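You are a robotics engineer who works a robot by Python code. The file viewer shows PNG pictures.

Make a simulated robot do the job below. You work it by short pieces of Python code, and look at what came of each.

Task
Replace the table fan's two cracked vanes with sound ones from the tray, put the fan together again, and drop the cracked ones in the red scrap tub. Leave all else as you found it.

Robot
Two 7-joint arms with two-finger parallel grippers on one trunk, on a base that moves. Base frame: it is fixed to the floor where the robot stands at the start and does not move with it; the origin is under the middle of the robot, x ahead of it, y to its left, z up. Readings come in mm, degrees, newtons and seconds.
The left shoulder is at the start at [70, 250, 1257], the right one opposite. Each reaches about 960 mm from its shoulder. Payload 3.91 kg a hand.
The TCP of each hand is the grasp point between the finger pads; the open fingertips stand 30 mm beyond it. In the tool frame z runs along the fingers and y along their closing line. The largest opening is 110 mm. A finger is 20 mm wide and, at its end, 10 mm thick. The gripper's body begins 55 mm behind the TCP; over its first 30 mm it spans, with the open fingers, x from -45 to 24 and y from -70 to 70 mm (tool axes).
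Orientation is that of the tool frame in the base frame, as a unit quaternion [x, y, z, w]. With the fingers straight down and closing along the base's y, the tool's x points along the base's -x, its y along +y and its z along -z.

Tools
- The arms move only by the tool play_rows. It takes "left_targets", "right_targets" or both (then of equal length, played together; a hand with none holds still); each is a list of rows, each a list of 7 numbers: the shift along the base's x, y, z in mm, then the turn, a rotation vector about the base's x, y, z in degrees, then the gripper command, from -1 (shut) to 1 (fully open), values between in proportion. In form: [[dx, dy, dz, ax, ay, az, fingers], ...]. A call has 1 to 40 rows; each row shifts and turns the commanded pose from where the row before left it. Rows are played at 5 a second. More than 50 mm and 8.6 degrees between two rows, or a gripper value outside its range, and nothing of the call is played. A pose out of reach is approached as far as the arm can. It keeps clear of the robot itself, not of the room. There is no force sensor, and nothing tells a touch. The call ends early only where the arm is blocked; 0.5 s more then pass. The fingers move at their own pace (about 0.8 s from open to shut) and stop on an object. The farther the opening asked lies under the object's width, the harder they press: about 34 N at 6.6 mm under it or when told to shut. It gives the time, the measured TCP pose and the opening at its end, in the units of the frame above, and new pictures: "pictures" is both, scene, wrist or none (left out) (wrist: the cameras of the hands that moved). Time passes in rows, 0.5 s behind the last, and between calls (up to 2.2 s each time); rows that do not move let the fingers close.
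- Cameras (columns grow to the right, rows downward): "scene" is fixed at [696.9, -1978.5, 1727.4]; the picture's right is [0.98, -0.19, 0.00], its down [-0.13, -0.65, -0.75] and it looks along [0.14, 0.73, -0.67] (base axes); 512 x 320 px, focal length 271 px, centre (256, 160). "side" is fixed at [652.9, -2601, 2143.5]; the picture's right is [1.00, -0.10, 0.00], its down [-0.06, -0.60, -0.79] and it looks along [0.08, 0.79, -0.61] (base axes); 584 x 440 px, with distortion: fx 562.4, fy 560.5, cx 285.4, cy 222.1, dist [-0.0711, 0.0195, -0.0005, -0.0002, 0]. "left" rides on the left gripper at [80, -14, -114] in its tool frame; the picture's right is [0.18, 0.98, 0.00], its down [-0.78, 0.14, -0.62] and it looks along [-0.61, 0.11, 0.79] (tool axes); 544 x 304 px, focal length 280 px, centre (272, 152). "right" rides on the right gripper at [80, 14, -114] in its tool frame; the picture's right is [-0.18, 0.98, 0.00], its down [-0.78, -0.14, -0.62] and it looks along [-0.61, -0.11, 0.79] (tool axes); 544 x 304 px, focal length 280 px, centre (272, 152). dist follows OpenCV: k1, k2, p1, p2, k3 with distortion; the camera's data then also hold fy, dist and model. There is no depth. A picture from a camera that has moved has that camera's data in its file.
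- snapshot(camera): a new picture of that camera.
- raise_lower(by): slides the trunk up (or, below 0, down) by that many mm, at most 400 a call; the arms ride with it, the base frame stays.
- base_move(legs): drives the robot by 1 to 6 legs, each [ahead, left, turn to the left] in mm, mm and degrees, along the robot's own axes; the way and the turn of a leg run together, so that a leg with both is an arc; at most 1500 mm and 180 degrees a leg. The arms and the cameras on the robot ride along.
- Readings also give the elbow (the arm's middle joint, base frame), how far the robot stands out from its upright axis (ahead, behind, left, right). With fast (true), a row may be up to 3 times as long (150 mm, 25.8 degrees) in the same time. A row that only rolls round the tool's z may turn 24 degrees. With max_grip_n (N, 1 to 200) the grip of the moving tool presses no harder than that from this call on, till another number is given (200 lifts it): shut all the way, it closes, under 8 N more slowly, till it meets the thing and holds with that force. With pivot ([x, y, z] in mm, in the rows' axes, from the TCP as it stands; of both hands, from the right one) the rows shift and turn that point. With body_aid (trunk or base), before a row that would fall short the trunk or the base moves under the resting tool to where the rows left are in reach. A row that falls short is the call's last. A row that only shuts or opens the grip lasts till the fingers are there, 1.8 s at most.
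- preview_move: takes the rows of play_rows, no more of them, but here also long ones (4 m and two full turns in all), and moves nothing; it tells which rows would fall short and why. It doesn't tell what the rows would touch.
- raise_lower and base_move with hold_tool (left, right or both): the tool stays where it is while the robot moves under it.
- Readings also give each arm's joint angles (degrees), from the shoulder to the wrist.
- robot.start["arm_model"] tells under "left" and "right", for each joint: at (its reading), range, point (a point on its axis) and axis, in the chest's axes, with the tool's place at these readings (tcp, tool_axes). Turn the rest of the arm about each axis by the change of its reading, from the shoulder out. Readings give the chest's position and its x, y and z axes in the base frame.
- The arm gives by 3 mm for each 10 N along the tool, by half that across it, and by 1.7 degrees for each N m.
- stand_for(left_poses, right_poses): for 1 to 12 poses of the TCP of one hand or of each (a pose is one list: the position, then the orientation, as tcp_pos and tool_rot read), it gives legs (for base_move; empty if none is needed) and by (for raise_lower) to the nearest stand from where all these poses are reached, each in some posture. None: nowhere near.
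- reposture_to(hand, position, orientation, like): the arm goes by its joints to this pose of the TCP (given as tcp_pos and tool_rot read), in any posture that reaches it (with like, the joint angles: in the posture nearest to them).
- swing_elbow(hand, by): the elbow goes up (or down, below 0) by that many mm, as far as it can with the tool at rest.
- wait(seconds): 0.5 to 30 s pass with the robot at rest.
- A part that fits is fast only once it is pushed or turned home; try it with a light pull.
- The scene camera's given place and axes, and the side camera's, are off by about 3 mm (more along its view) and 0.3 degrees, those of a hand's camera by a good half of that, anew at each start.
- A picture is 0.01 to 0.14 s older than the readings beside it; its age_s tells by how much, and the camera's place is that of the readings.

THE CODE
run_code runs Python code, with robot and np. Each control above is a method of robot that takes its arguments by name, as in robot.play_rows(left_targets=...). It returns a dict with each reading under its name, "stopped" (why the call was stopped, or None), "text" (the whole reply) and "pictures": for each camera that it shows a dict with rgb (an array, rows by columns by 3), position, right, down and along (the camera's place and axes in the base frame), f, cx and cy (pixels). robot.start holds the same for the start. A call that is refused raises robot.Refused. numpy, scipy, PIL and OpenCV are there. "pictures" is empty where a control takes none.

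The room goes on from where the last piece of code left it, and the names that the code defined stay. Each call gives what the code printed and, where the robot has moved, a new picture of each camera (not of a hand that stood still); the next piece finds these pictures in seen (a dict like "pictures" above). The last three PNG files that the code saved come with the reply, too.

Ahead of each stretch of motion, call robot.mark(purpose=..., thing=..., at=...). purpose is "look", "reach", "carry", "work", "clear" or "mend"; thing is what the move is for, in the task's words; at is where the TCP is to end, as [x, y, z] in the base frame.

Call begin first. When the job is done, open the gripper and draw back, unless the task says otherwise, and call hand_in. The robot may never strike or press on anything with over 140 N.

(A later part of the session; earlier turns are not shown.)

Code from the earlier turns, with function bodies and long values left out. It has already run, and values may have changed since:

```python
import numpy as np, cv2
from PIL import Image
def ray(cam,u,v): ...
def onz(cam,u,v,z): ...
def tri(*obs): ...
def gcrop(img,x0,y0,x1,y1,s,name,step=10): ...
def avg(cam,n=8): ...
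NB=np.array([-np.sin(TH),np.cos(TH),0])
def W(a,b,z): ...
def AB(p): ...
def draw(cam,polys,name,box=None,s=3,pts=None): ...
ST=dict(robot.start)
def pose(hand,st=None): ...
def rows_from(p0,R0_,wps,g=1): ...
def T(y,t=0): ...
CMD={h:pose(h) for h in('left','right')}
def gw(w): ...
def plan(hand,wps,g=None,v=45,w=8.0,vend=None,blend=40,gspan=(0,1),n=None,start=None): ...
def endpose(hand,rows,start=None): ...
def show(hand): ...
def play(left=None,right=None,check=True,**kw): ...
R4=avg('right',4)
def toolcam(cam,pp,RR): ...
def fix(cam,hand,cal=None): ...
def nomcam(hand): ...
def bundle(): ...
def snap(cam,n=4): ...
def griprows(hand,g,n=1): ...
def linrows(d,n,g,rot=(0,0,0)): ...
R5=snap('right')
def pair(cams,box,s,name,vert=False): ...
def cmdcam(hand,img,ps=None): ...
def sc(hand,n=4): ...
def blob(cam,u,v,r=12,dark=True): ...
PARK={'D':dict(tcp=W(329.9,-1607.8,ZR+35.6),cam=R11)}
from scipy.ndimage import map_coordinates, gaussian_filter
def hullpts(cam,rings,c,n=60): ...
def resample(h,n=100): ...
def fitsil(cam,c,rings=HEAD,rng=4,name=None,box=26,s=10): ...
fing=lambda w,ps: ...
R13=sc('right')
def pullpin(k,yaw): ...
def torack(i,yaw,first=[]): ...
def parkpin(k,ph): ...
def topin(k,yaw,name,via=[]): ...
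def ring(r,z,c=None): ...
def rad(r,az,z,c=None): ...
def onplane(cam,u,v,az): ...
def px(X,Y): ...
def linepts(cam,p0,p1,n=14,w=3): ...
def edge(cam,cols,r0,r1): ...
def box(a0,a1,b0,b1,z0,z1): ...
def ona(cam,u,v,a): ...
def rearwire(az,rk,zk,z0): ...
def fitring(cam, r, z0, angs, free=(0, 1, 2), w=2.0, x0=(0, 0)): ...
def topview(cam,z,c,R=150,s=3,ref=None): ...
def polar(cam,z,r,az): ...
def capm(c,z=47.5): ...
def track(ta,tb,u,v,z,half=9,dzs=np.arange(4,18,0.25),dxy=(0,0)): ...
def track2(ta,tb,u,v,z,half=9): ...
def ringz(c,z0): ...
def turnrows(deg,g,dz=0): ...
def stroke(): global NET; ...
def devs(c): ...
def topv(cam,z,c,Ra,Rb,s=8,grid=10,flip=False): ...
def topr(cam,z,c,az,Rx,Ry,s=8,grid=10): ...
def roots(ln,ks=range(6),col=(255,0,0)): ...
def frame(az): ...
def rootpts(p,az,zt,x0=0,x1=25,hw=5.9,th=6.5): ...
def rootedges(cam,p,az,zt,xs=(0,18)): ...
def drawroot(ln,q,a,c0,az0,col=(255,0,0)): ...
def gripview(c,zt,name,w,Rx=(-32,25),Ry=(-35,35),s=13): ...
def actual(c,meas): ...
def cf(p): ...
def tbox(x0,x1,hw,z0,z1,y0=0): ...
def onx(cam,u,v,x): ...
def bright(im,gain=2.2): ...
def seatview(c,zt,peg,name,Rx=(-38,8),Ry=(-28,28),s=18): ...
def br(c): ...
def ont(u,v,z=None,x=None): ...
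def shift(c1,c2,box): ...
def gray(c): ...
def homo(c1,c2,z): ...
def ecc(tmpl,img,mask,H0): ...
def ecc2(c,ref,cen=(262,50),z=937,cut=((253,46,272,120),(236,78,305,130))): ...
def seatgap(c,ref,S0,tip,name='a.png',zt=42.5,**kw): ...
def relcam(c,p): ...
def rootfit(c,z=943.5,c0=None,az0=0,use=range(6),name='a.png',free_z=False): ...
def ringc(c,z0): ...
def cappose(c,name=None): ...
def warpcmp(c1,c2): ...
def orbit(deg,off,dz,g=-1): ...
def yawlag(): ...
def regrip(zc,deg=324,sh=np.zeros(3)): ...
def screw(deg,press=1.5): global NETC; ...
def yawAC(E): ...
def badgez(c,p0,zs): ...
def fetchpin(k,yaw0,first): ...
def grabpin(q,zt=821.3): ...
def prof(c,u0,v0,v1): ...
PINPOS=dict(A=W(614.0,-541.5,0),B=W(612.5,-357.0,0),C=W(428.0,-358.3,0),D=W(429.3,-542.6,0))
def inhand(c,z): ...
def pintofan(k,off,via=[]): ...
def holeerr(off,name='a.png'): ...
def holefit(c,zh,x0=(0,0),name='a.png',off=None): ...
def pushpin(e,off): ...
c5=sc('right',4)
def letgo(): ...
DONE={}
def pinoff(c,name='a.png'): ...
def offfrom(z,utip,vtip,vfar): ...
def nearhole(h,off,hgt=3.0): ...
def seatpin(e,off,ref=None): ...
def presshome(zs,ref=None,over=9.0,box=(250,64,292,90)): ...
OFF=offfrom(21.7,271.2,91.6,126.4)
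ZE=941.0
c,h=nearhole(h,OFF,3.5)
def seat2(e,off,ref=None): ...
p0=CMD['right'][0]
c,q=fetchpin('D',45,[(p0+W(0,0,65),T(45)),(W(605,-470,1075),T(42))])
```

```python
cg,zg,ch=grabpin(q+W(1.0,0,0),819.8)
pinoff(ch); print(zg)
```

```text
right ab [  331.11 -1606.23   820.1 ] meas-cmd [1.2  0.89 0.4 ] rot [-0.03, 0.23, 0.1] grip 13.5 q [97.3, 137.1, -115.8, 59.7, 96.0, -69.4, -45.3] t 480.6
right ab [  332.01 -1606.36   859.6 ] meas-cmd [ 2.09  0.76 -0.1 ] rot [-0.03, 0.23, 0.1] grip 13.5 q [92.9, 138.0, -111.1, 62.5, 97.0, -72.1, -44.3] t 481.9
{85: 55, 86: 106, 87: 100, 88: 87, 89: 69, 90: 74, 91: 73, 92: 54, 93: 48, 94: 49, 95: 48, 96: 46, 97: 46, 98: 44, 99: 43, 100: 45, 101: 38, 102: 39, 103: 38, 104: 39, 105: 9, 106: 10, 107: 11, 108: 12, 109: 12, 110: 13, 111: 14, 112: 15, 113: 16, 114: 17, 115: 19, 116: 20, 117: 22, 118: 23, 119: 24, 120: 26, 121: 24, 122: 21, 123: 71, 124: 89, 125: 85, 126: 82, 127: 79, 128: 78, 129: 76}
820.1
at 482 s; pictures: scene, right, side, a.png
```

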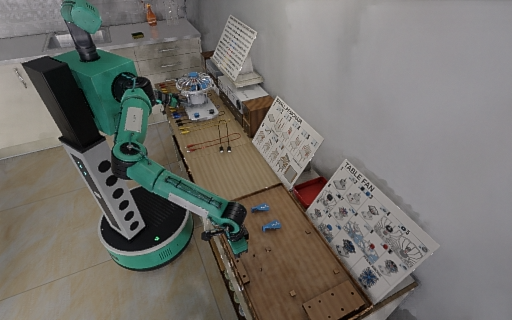

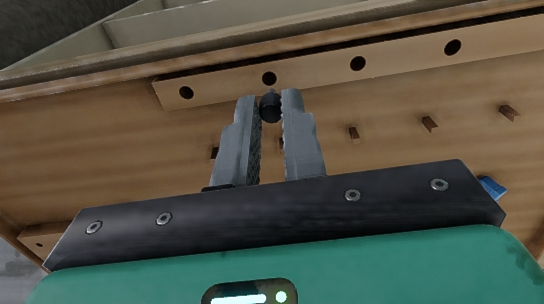

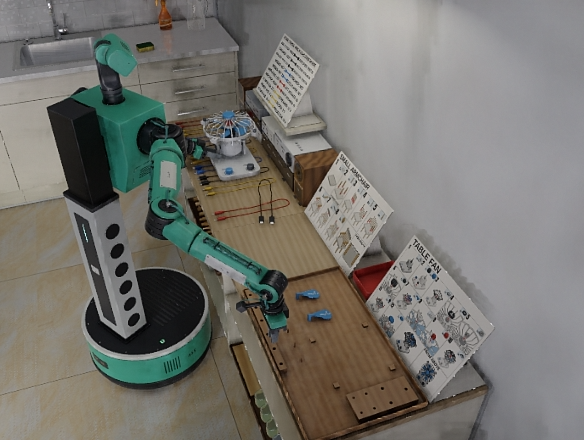

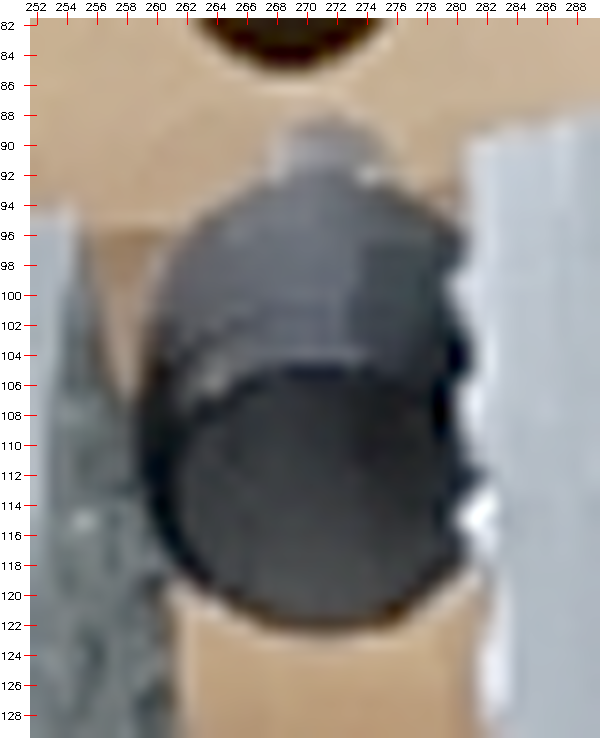

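```python
OFF=offfrom(22,271.3,88.1,122.7); OFF[1]-=0.25; print(OFF)
ZE=939.8; PINPOS['D']=W(428.0,-542.5,0)
c=pintofan('D',OFF); RQ3=c
h=holefit(c,pose('right')[0][2]-ZE,off=OFF); print(h,h[:2]-OFF[:2])
```

```text
[ 0.62  0.85 48.2 ] [ 1.19 -0.84 23.3 ]
[ 0.9  0.5 22. ]
right ab [ 429.9  -541.45  996.8 ] meas-cmd [ 0.91  0.77 -0.2 ] rot [-0.06, 0.1, 0.24] grip 13.5 q [84.8, 24.1, -82.8, 109.0, 87.0, -96.3, 71.4] t 490.1
ear at tool z 57.0 tip over ear 8.8
[1.7 1.  4.1] [0.8 0.5]
at 490 s; pictures: scene, right, side, a.png
```

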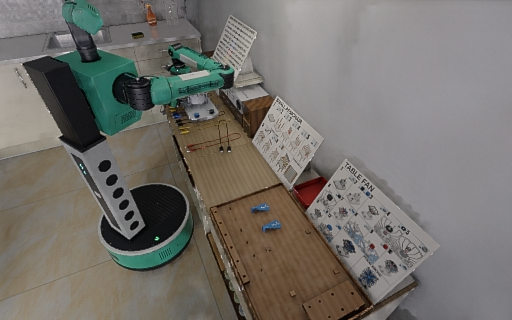

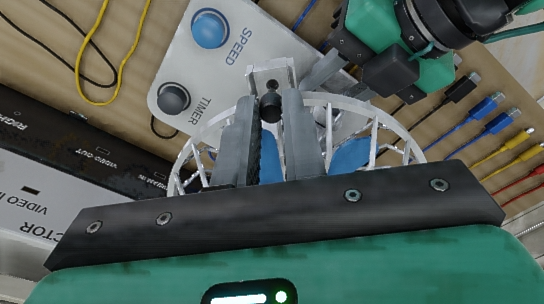

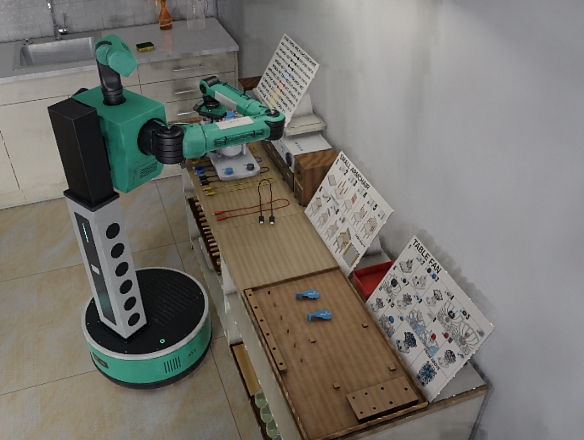

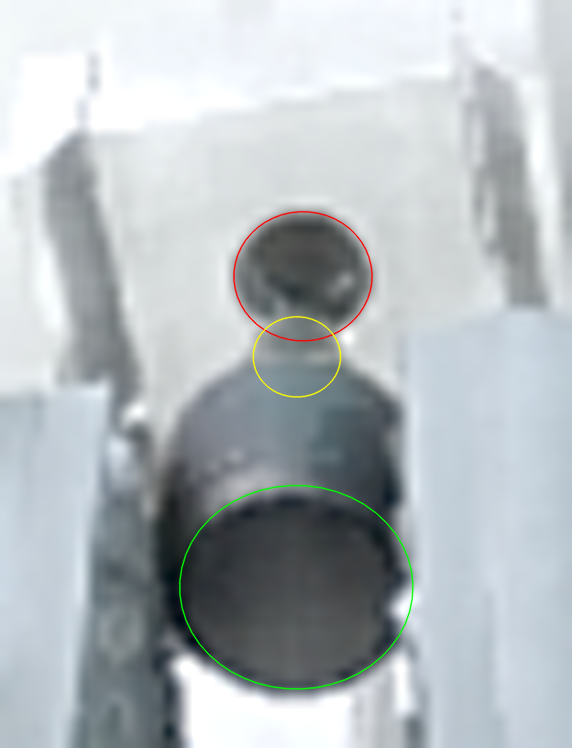

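```python
res=seat2([0.7,0.5],OFF,R5)
```

```text
right ab [ 429.41 -542.15  981.9 ] meas-cmd [1.26 0.21 2.4 ] rot [0.04, 0.16, 0.24] grip 13.5 q [83.9, 24.2, -84.3, 109.2, 85.6, -94.8, 71.4] t 491.3
left to go 6.9
right ab [ 429.83 -541.33  975.8 ] meas-cmd [1.68 1.03 9.8 ] rot [0.41, -0.03, 0.3] grip 13.5 q [83.2, 24.3, -84.5, 109.1, 84.7, -94.2, 71.1] t 492.8
right ab [ 430.22 -541.01  976.  ] meas-cmd [ 2.08  1.34 -2.3 ] rot [-0.23, 0.4, 0.3] grip 13.5 q [83.3, 24.2, -84.4, 109.0, 85.4, -94.6, 71.1] t 493.7
z pressed 975.8 pulled 976.0 ear shift [0.05, 0.13, 0.98] pin shift [0.03, 0.22, 0.99]
at 494 s; pictures: scene, right, side, a.png
```

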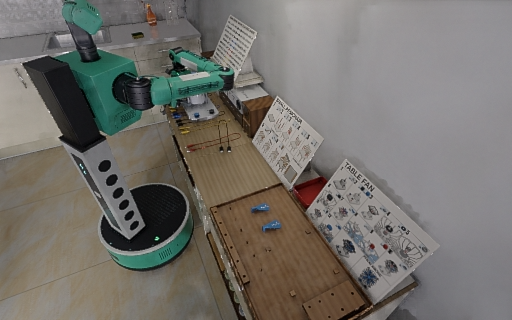

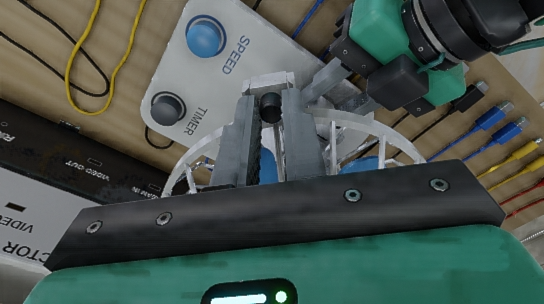

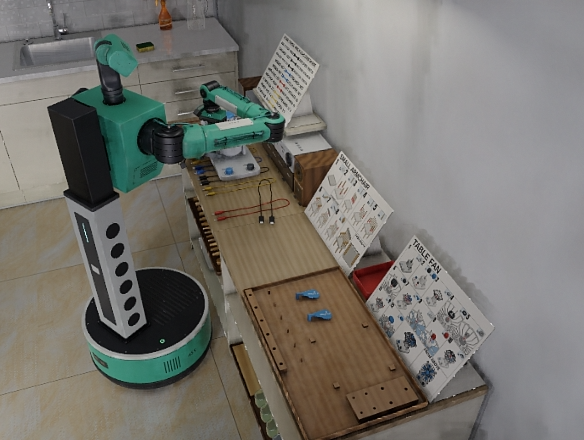

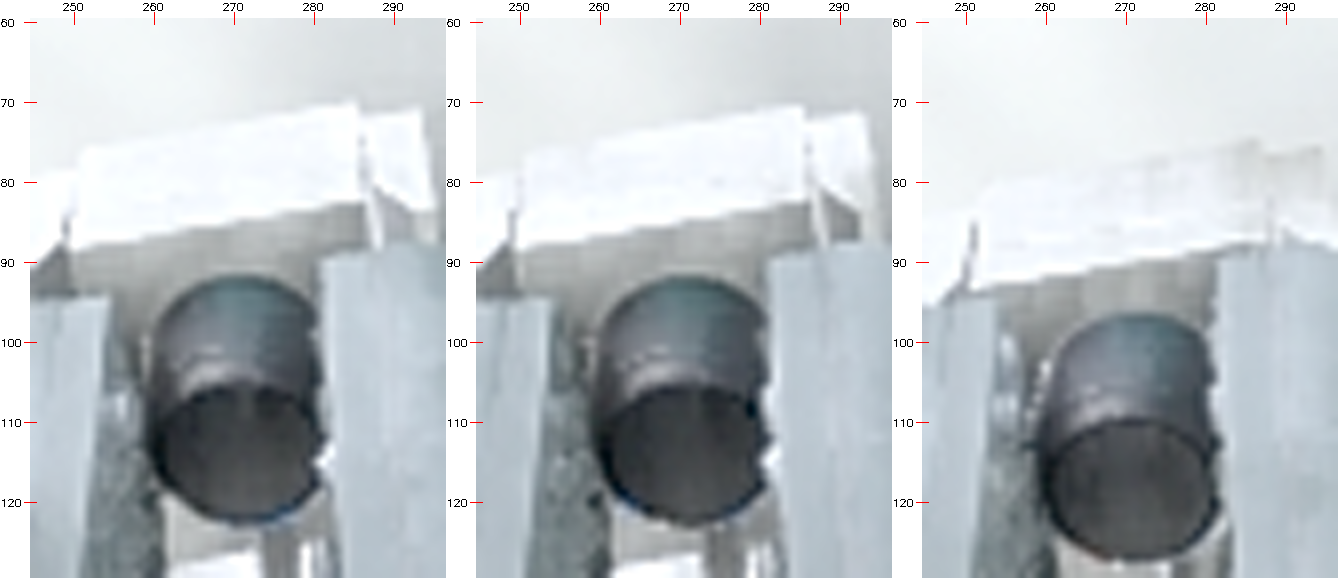

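```python
def edges(c,u=271,rng=(66,128)):
    g=c['rgb'].astype(float).mean(2); v=np.arange(rng[0],rng[1],0.1); out=[]
    # slanted average for straight ear edges, narrow for the pin
    ps=np.mean([map_coordinates(g,[v-0.178*du,np.full_like(v,u+du)],order=3) for du in range(-9,10)],0)
    pn=np.mean([map_coordinates(g,[v+du*du/24,np.full_like(v,u+du)],order=3) for du in range(-3,4)],0)
    d1=np.gradient(gaussian_filter(ps,4),v); d2=np.gradient(gaussian_filter(pn,4),v)
    def pk(d,a,b,s): m=(v>a)&(v<b); return round(float(v[m][np.argmax(s*d[m])]),1)
    return pk,d1,d2
for nm,c,e0,e1,p in (('D now',res[1],72.5,84.5,91.6),('D ref',R5,77.5,89.8,96.3),('C now',c5,74.5,86.8,92.5)):
    pk,d1,d2=edges(c); a=pk(d1,e0-2,e0+2,1 if nm!='D ref' else -1); a2=pk(d1,e0-2,e0+2,-1); b=pk(d1,e1-2,e1+2,-1); q_=pk(d2,p-2,p+2,-1); print(nm,a,a2,b,q_,'gap',round(q_-b,1))
pair([res[1],R5,c5],(256,68,286,100),14,'a.png')
```

```text
D now 72.7 74.5 84.8 91.6 gap 6.8
D ref 77.2 77.2 90.1 96.2 gap 6.1
C now 76.2 74.4 86.9 92.7 gap 5.8
at 494 s; pictures: a.png
```

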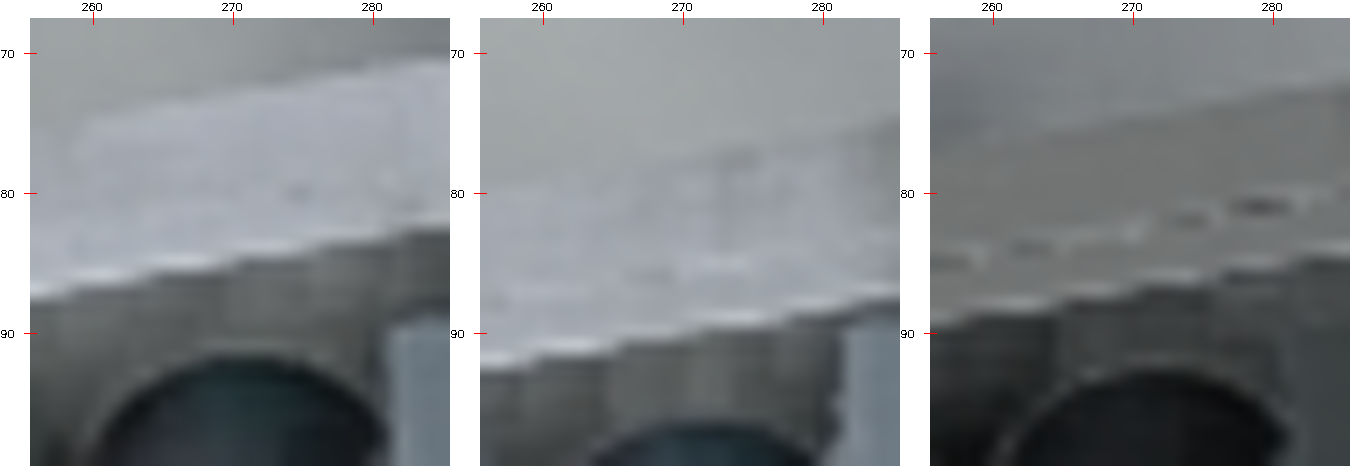

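```python
robot.mark(purpose='work',thing='guard pin (press it fully home)',at=np.r_[CMD['right'][0][:2],975].tolist())
play(right=linrows(W(0.6,0.4,962.5-CMD['right'][0][2]),5,-1)); c6=sc('right',6)
print('ear',shift(res[0],c6,(250,66,284,90)),'pin',shift(res[0],c6,(260,96,280,126)))
pk,d1,d2=edges(c6); print(pk(d1,71,78,1),pk(d1,83,90,-1),pk(d2,90,97,-1))
pair([br(res[0]),br(c6)],(245,60,297,130),9,'a.png')
```

```text
right ab [ 428.52 -541.19  973.2 ] meas-cmd [-0.22  0.76 10.7 ] rot [0.36, 0.07, 0.24] grip 13.7 q [82.8, 24.2, -84.5, 108.9, 84.4, -94.3, 71.0] t 495.1
ear [0.05, 1.48, 0.98] pin [-0.17, 1.63, 0.97]
73.8 86.4 93.0
at 495 s; pictures: scene, right, side, a.png
```

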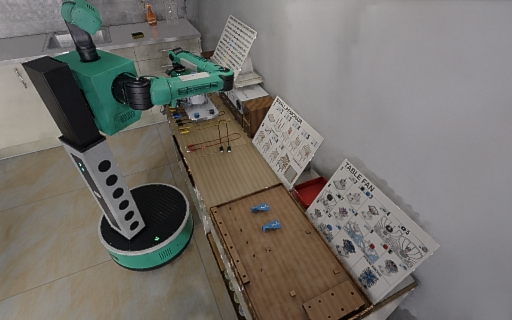

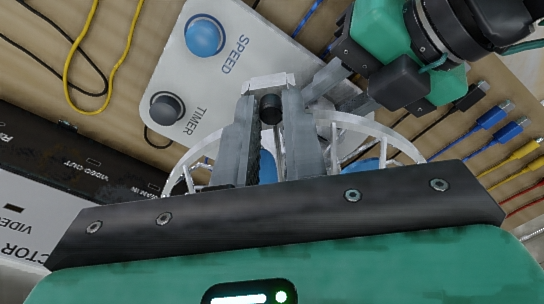

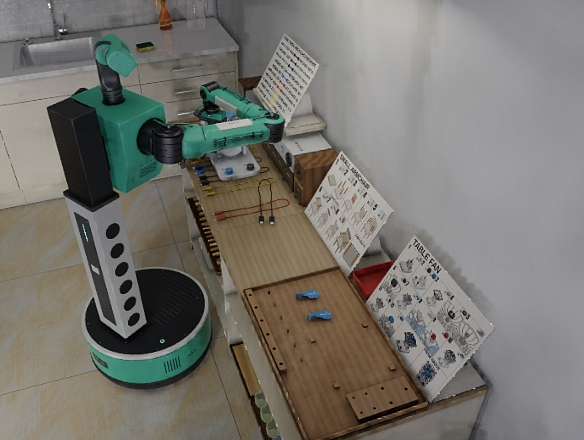

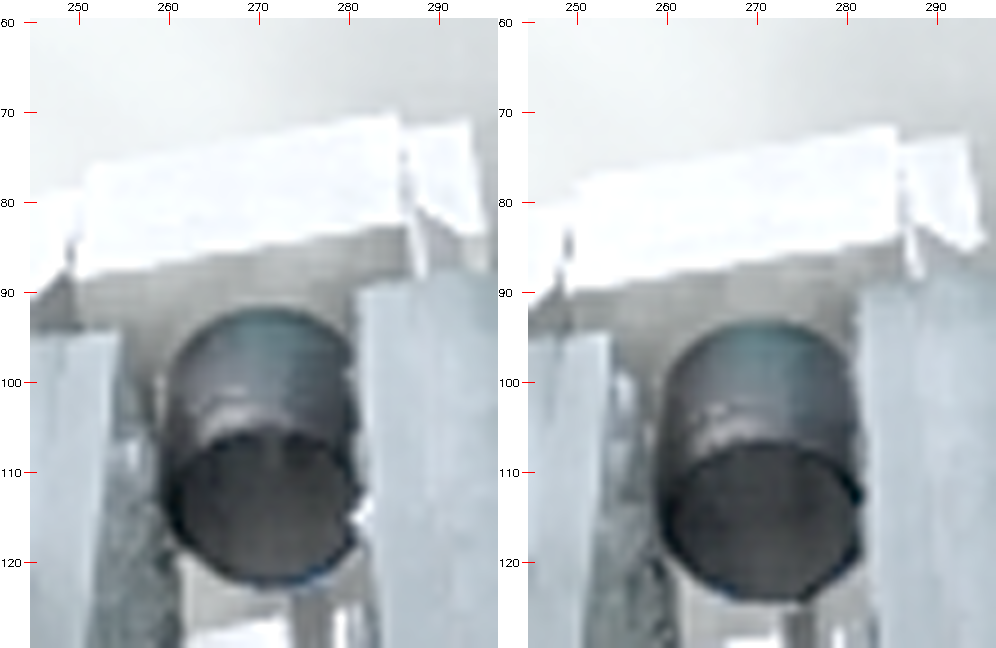

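```python
DONE['D']=letgo(); cD=sc('right',10)
pair([br(R4),br(cD)],(245,55,297,120),10,'a.png')
def sh2(c1,c2,box,init):
    x0,y0,x1,y1=box
    a=cv2.cvtColor(c1['rgb'],cv2.COLOR_RGB2GRAY).astype(np.float32); b=cv2.cvtColor(c2['rgb'],cv2.COLOR_RGB2GRAY).astype(np.float32)
    M=np.array([[1,0,x0+init[0]],[0,1,y0+init[1]]],np.float32)
    cc,M=cv2.findTransformECC(a[y0:y1,x0:x1].copy(),b,M,cv2.MOTION_TRANSLATION,(3,200,1e-6),None,1); return np.round([M[0,2]-x0,M[1,2]-y0,cc],2).tolist()
p_=shift(R4,cD,(261,76,287,108)); print('pin',p_)
for nm,b in dict(wallL=(246,70,261,108),wallR=(286,64,298,104),edge=(256,67,286,77),spoke=(270,107,288,120)).items():
    try: print(nm,sh2(R4,cD,b,p_))
    except cv2.error: print(nm,'fail')
```

```text
right ab [ 431.31 -541.2   995.9 ] meas-cmd [2.56 0.76 0.2 ] rot [0.2, 0.11, 0.24] grip 26.2 q [84.5, 24.3, -82.8, 109.1, 86.7, -96.1, 71.2] t 496.5
pin [-1.0, -2.92, 0.95]
wallL [-1.06, -3.2, 0.95]
wallR [-1.36, -6.34, 0.78]
edge [-1.95, -2.85, 0.92]
spoke [-1.06, -2.23, 0.92]
at 496 s; pictures: scene, right, side, a.png
```

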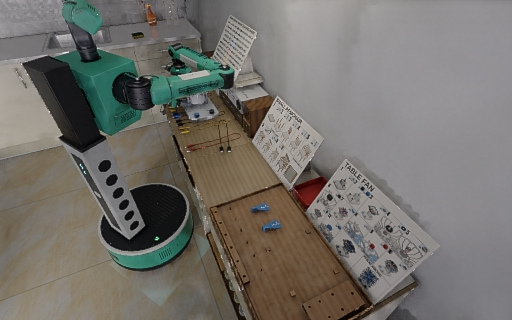

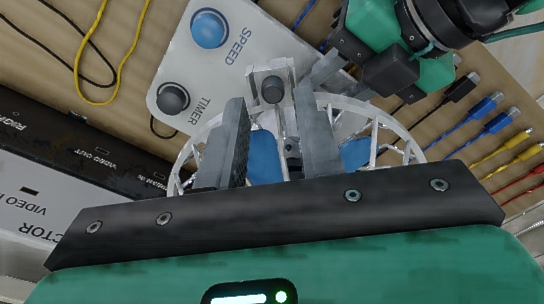

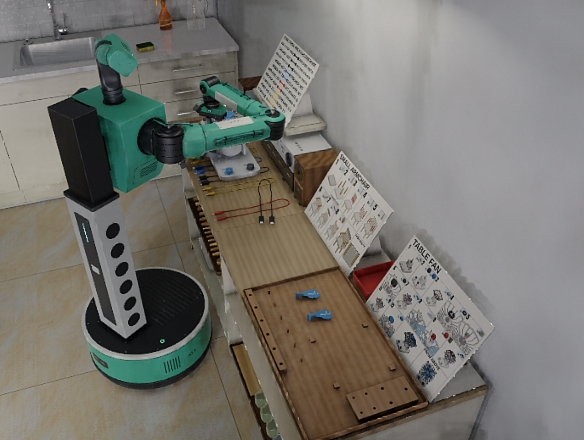

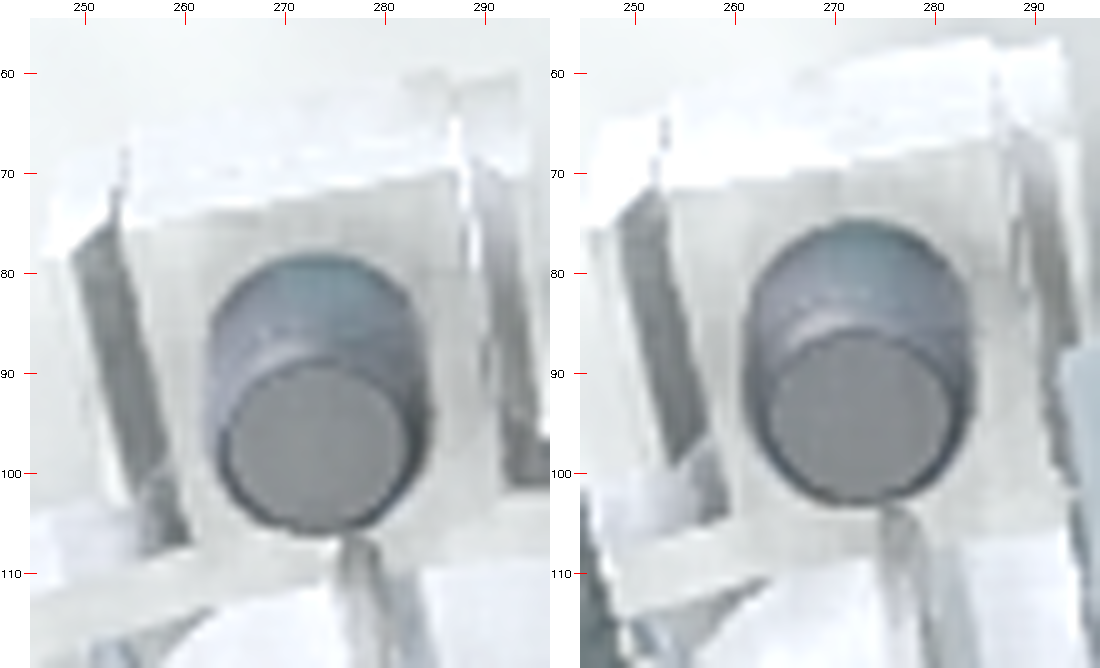

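```python
pl,Rl=CMD['left']; show('left')
back=-Rl[:,2]
tl=pl+[0,0,3]+back*120+[0,0,25]
robot.mark(purpose='clear',thing='table fan (let go of its post)',at=tl.tolist())
rows=linrows([0,0,2.8],1,-1)+griprows('left',gw(54))
st=(pl+[0,0,2.8],Rl)
rows+=[r[:6]+[gw(54)] for r in plan('left',[(st[0]+back*55,Rl),(tl,Rl)],v=22,blend=20,start=st)]
print(robot.preview_move(left_targets=rows)['text'])
play(left=rows)
L9=sc('left',4); Image.fromarray(cv2.resize(L9['rgb'],None,fx=2,fy=2,interpolation=cv2.INTER_CUBIC)).save('a.png')
```

```text
left ab [ 439.34 -449.66  814.4 ] meas-cmd [-0.66 -0.86  0.9 ] rot [0.07, -0.36, 0.33] grip 36.0 q [20.3, 30.3, -53.2, 113.4, -0.7, -43.3, 39.1] t 496.5
every row is in reach
left ab [ 329.96 -449.07  895.  ] meas-cmd [-2.19 -0.27  0.9 ] rot [-0.06, -0.21, -0.15] grip 53.8 q [14.3, 43.5, -49.1, 136.2, 1.8, -52.4, 41.7] t 499.1
at 499 s; pictures: scene, left, side, a.png
```

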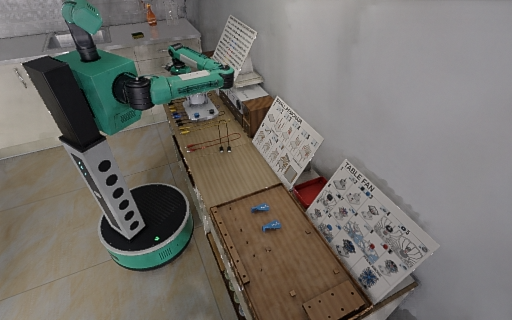

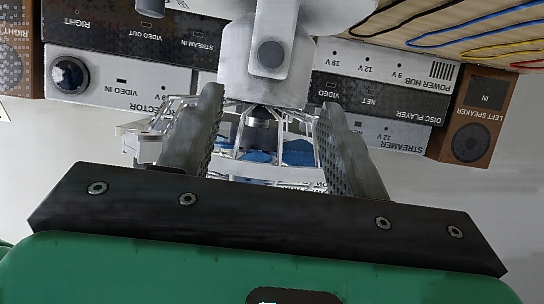

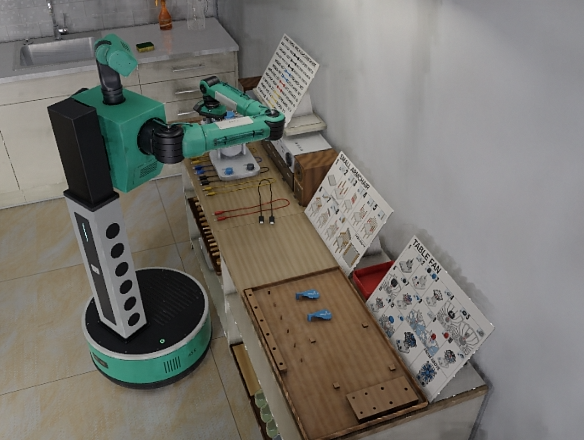

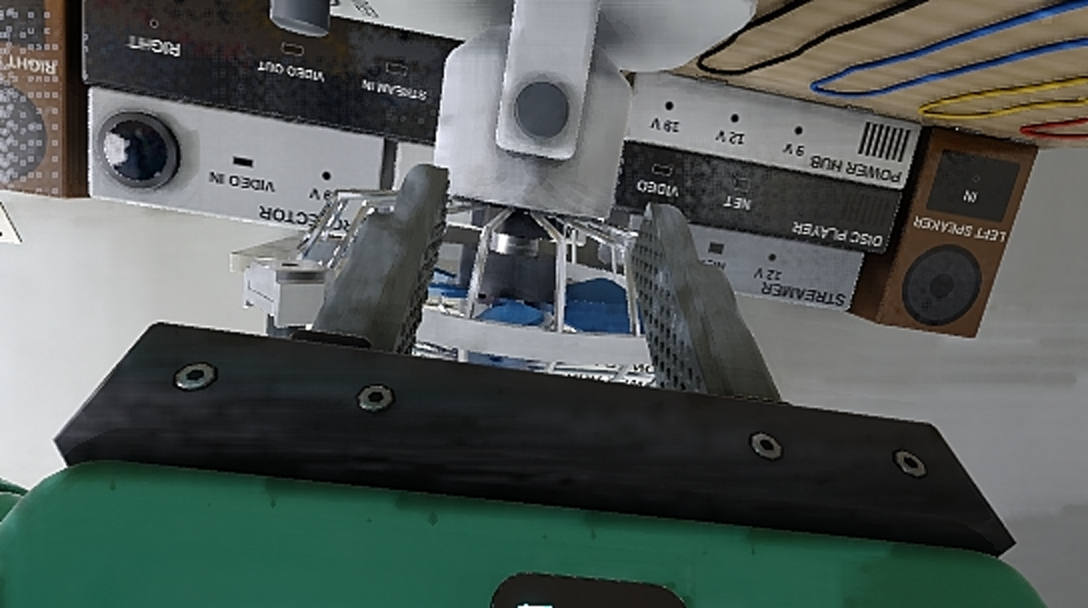

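```python
s3=avg('side',8); gcrop(s3,335,195,445,325,8,'a.png')
def onb(cam,u,v,b):
    o,d=ray(cam,u,v); return o+d*(b-o@NB)/(d@NB)
c1=PARK['v1']['cam']; c2=relcam(PARK['v2']['cam'],PARK['v2']['meas'])
pair([c1,c2],(245,45,320,160),6,'b.png'); gcrop(c2,370,15,460,140,6,'c.png')
for nm,(u,v) in dict(fanBL=(366,301),armBR=(349,276)).items(): print(nm,AB(onz(s3,u,v,762)))
```

```text
fanBL [  706.11 -1500.44   762.  ]
armBR [  705.46 -1365.89   762.  ]
at 499 s; pictures: a.png, b.png, c.png
```

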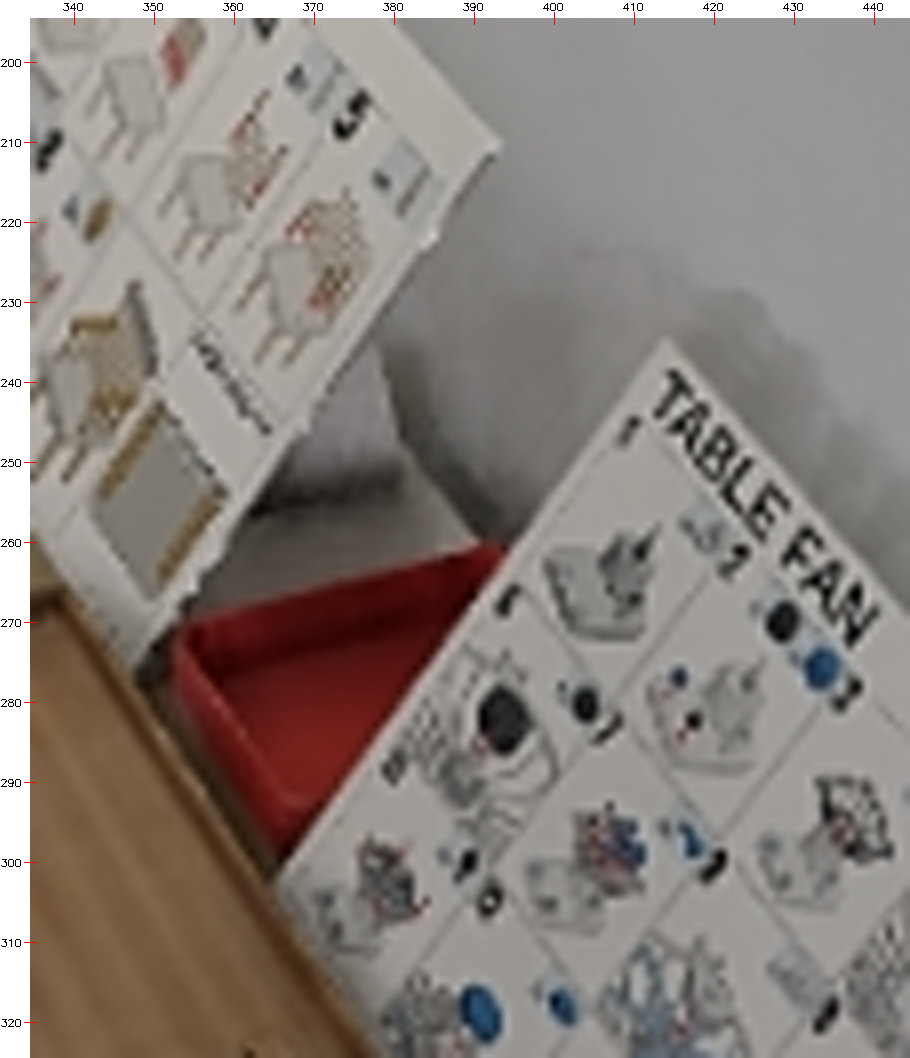

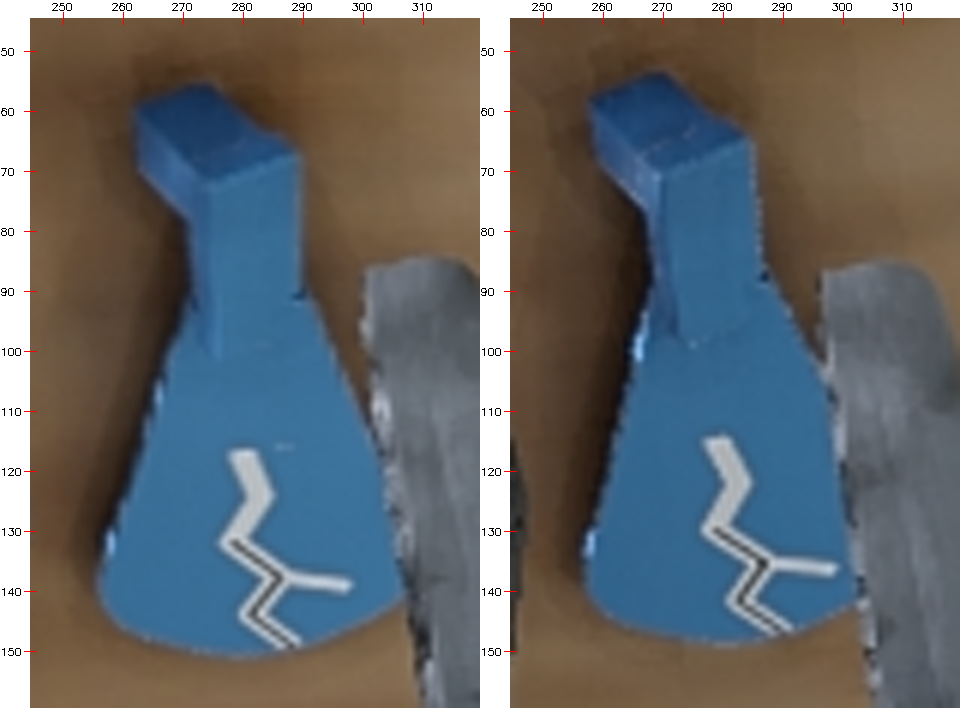

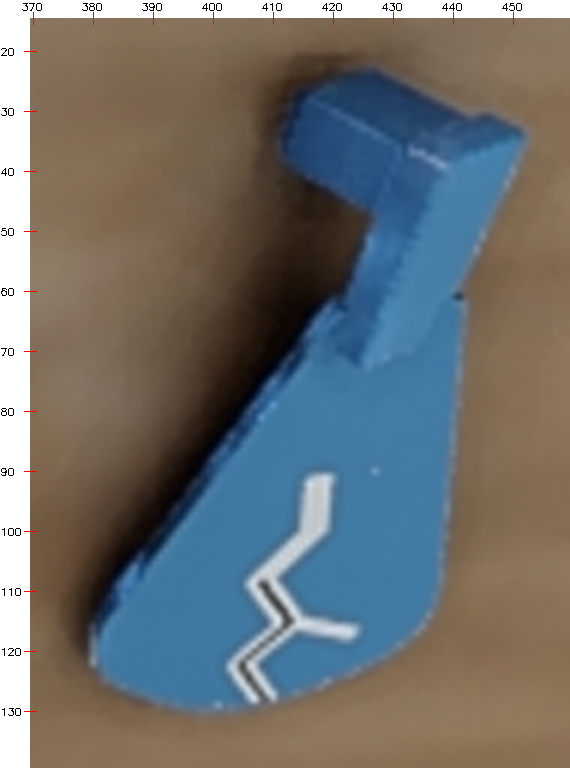

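```python
c1m=c1['meas']; c1m=dict(c1m)
for nm,p1,p2,p3 in (('top-b',(273.5,72),(438.7,39.8),(269.5,70.3)),('top+b',(289.5,66.5),(452,33),(285,64.5)),('tip-b',(262.3,58.7),(415,26.5),(258,58)),('tip+b',(274.5,55),(426.5,22.8),(270,53.3)),('outer-b',(276.5,101.5),(425.5,72.7),(273,99.7))):
    P,e=tri((c1m,*p1),(c2,*p2)); print(nm,AB(P),e,'vane2',AB(onz(c2,*p3,P[2])))
for z in (790,800):
    print(z,[AB(onz(s3,u,v,z)).round(0).tolist() for u,v in ((353,270.5),(392,260),(366.5,293.5))])
print('arm sheet top',AB(onb(s3,393.5,210.5,-1368)),'fan sheet top',AB(onb(s3,414,234.5,-1505)))
print('arm sheet foot',AB(onz(s3,347.5,276.5,765)),'fan sheet foot',AB(onz(s3,365,303,765)))
pp=np.array(robot.start['arm_model']['right']['range']); print(ST['right_joint angles'])
```

```text
top-b [  481.86 -1415.4    789.54] [0.0, 0.0] vane2 [  482.54 -1520.32   789.54]
top+b [  481.94 -1404.77   783.44] [0.5, 0.5] vane2 [  482.83 -1509.93   783.44]
tip-b [  477.96 -1422.64   771.09] [0.5, 0.5] vane2 [  479.61 -1528.09   771.09]
tip+b [  478.03 -1414.05   767.8 ] [0.5, 0.5] vane2 [  478.97 -1519.45   767.8 ]
outer-b [  505.25 -1417.48   784.51] [0.5, 0.5] vane2 [  506.42 -1522.22   784.51]
790 [[716.0, -1371.0, 790.0], [875.0, -1370.0, 790.0], [709.0, -1493.0, 790.0]]
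800 [[711.0, -1381.0, 800.0], [868.0, -1379.0, 800.0], [704.0, -1502.0, 800.0]]
arm sheet top [  851.58 -1368.    1019.48] fan sheet top [  850.9  -1505.    1017.86]
arm sheet foot [  697.7  -1369.26   765.  ] fan sheet foot [  697.03 -1510.37   765.  ]
[84.5, 24.2, -82.8, 109.0, 86.7, -96.1, 71.1]
at 499 s; pictures: none, as the robot has not moved
```

```python
TT=T(0,25); print(AB(TT[:,2]))
tv=W(480.5,-1414,803.5); td=W(737,-1432,852)
robot.mark(purpose='reach',thing='first cracked vane',at=tv.tolist())
p0=CMD['right'][0]
wps=[(p0+W(0,-5,50),T(45)),(W(560,-750,1055),T(34)),(W(575,-950,1015),T(22,5)),(W(520,-1200,955),T(8,14)),(tv+W(0,20,90),TT),(tv+[0,0,32],TT)]
rows=plan('right',wps,g=gw(38),gspan=(0.1,0.5),v=38,blend=70)
print(robot.preview_move(right_targets=rows_from(*CMD['right'],wps+[(tv,TT),(tv+[0,0,70],TT),(td+[0,0,20],TT),(td,TT),(td+W(0,-40,0),TT)]))['text'])
play(right=rows)
RW0=sc('right',6); c3=relcam(RW0,pose('right')[0])
draw(c3,[W(481.86,-1415.4,789.54),W(481.94,-1404.77,783.44),W(477.96,-1422.64,771.09),W(505.25,-1417.48,784.5)],'a.png',(215,30,330,160),6)
```

```text
[ 0.42 -0.   -0.91]
every row is in reach
right ab [  482.06 -1414.7    836.6 ] meas-cmd [ 1.56 -0.7   1.1 ] rot [0.03, 0.21, 0.0] grip 37.5 q [88.1, 139.2, -116.7, 98.1, 93.5, -37.7, -12.8] t 505.8
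at 506 s; pictures: scene, right, side, a.png
```

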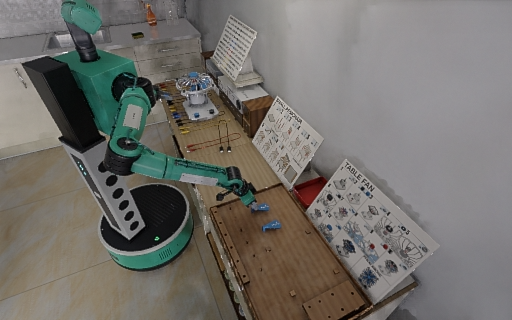

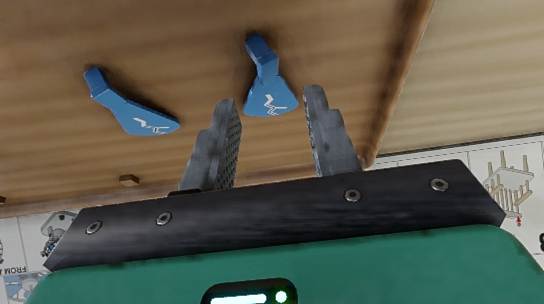

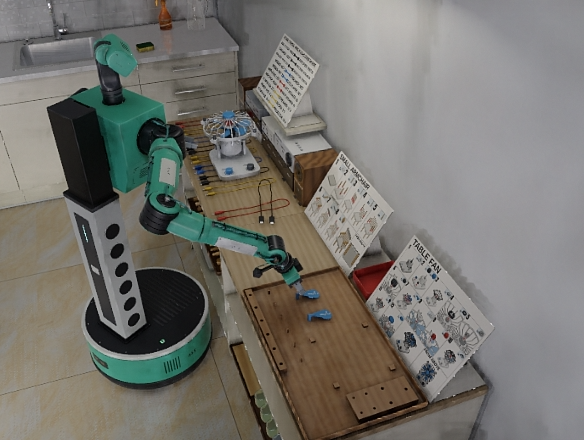

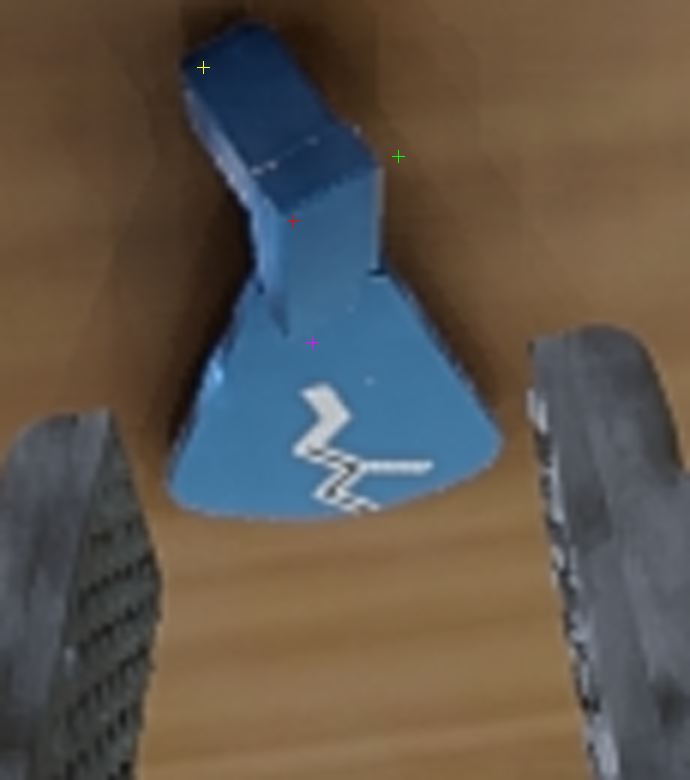

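```python
p0=CMD['right'][0]; d=W(-1.5,-1.2,0)
play(right=plan('right',[(p0+d+[0,0,-14],TT),(p0+d+[0,0,-32.5],TT)],v=14,blend=4)+griprows('right',-1))
print(ST['right_grip_width']); assert 8<ST['right_grip_width']<22
robot.mark(purpose='carry',thing='first cracked vane to the red scrap tub',at=td.tolist())
p0=CMD['right'][0]
play(right=plan('right',[(p0+[0,0,55],TT),(W(600,-1425,885),TT),(W(690,-1432,880),TT)],v=30,blend=40))
RW1=sc('right',6); Image.fromarray(cv2.resize(RW1['rgb'],None,fx=2.2,fy=2.2,interpolation=cv2.INTER_CUBIC)).save('a.png')
```

```text
right ab [  479.67 -1413.97   805.8 ] meas-cmd [0.67 1.23 2.8 ] rot [0.07, -0.26, 0.12] grip 12.0 q [90.8, 138.3, -121.3, 95.9, 92.6, -34.7, -13.7] t 507.8
12.0
right ab [  691.23 -1432.49   883.  ] meas-cmd [ 1.23 -0.49  3.  ] rot [0.04, 0.1, -0.0] grip 11.6 q [90.7, 112.4, -110.6, 70.7, 102.7, -46.7, -13.9] t 510.5
at 510 s; pictures: scene, right, side, a.png
```

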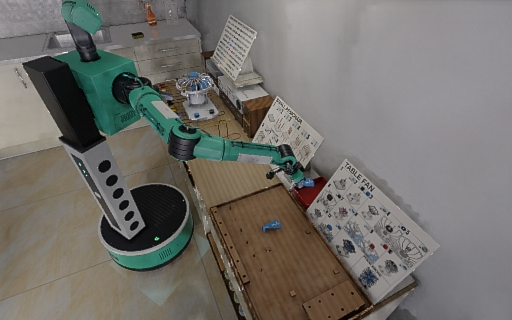

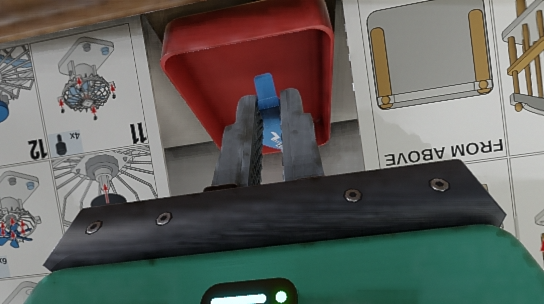

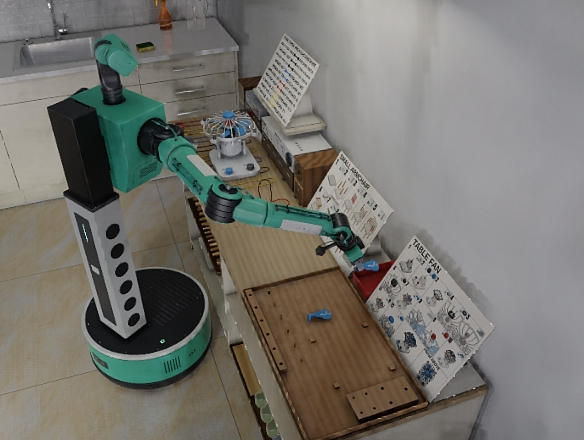

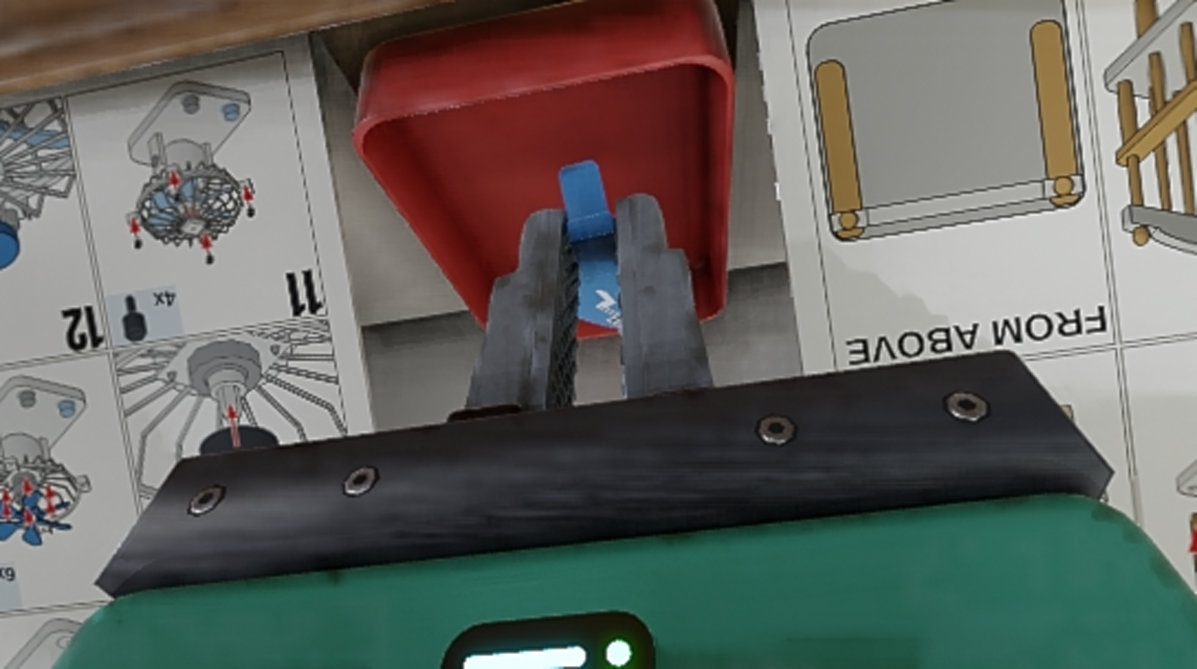

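```python
c3=relcam(RW1,pose('right')[0])
for z in (795,805):
    print(z,[AB(onz(c3,u,v,z)).round(0).tolist() for u,v in ((160,58),(335,23),(329,143),(240,40),(218,146),(275,153))])
print('fan sheet foot',AB(onz(c3,139,14,762)))
fb=AB(onz(c3,139,14,762))[1]
print('fan sheet edge',AB(onb(c3,169,193,fb)),AB(onb(c3,155,100,fb)))
for b in(-1380,-1385): print('arm sheet edge',AB(onb(c3,342,0,b)),AB(onb(c3,365,168,b)))
print('peg tip',AB(onz(c3,263,74,846)))
```

```text
795 [[707.0, -1510.0, 795.0], [705.0, -1385.0, 795.0], [875.0, -1385.0, 795.0], [704.0, -1450.0, 795.0], [844.0, -1513.0, 795.0], [881.0, -1452.0, 795.0]]
805 [[698.0, -1504.0, 805.0], [697.0, -1387.0, 805.0], [856.0, -1387.0, 805.0], [696.0, -1448.0, 805.0], [826.0, -1507.0, 805.0], [862.0, -1450.0, 805.0]]
fan sheet foot [  692.99 -1522.14   762.  ]
fan sheet edge [  760.58 -1522.14   877.77] [  726.82 -1522.14   815.22]
arm sheet edge [  693.   -1380.     790.01] [  744.41 -1380.     884.61]
arm sheet edge [  676.92 -1385.     811.6 ] [  721.53 -1385.     893.66]
peg tip [  686.19 -1433.16   846.  ]
at 510 s; pictures: none, as the robot has not moved
```

```python
td=W(738,-1425,847)
robot.mark(purpose='carry',thing='first cracked vane to the red scrap tub',at=td.tolist())
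play(right=plan('right',[(td+W(-8,0,14),TT),(td,TT)],v=20,blend=12)+griprows('right',gw(38)))
tv=W(480,-1520.5,803.5)
robot.mark(purpose='reach',thing='second cracked vane',at=tv.tolist())
play(right=plan('right',[(td+W(-25,0,35),TT),(W(690,-1432,885),TT)],v=25,blend=15))
RW2=sc('right',4); Image.fromarray(cv2.resize(RW2['rgb'],None,fx=2,fy=2,interpolation=cv2.INTER_CUBIC)).save('b.png')
play(right=plan('right',[(W(540,-1505,880),TT),(tv+W(5,0,60),TT),(tv+[0,0,32],TT)],v=32,blend=30))
RW3=sc('right',6); c3=relcam(RW3,pose('right')[0])
draw(c3,[W(482.54,-1520.32,789.54),W(482.83,-1509.93,783.44),W(479.61,-1528.09,771.09),W(506.42,-1522.22,784.5)],'a.png',(215,20,330,150),6)
```

```text
right ab [  738.42 -1425.88   848.6 ] meas-cmd [ 0.42 -0.88  1.6 ] rot [0.03, 0.21, 0.0] grip 37.7 q [94.5, 103.0, -121.3, 59.9, 111.8, -42.5, -18.5] t 512.0
right ab [  692.89 -1432.1    885.1 ] meas-cmd [ 2.89 -0.1   0.1 ] rot [0.11, 0.45, 0.03] grip 37.7 q [89.8, 112.5, -109.1, 70.8, 102.9, -47.5, -13.9] t 513.6
right ab [  482.04 -1518.75   836.4 ] meas-cmd [2.04 1.75 0.9 ] rot [0.12, 0.22, 0.14] grip 37.7 q [95.8, 136.8, -114.5, 77.1, 105.4, -47.6, -34.7] t 516.0
at 516 s; pictures: scene, right, side, b.png, a.png
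```

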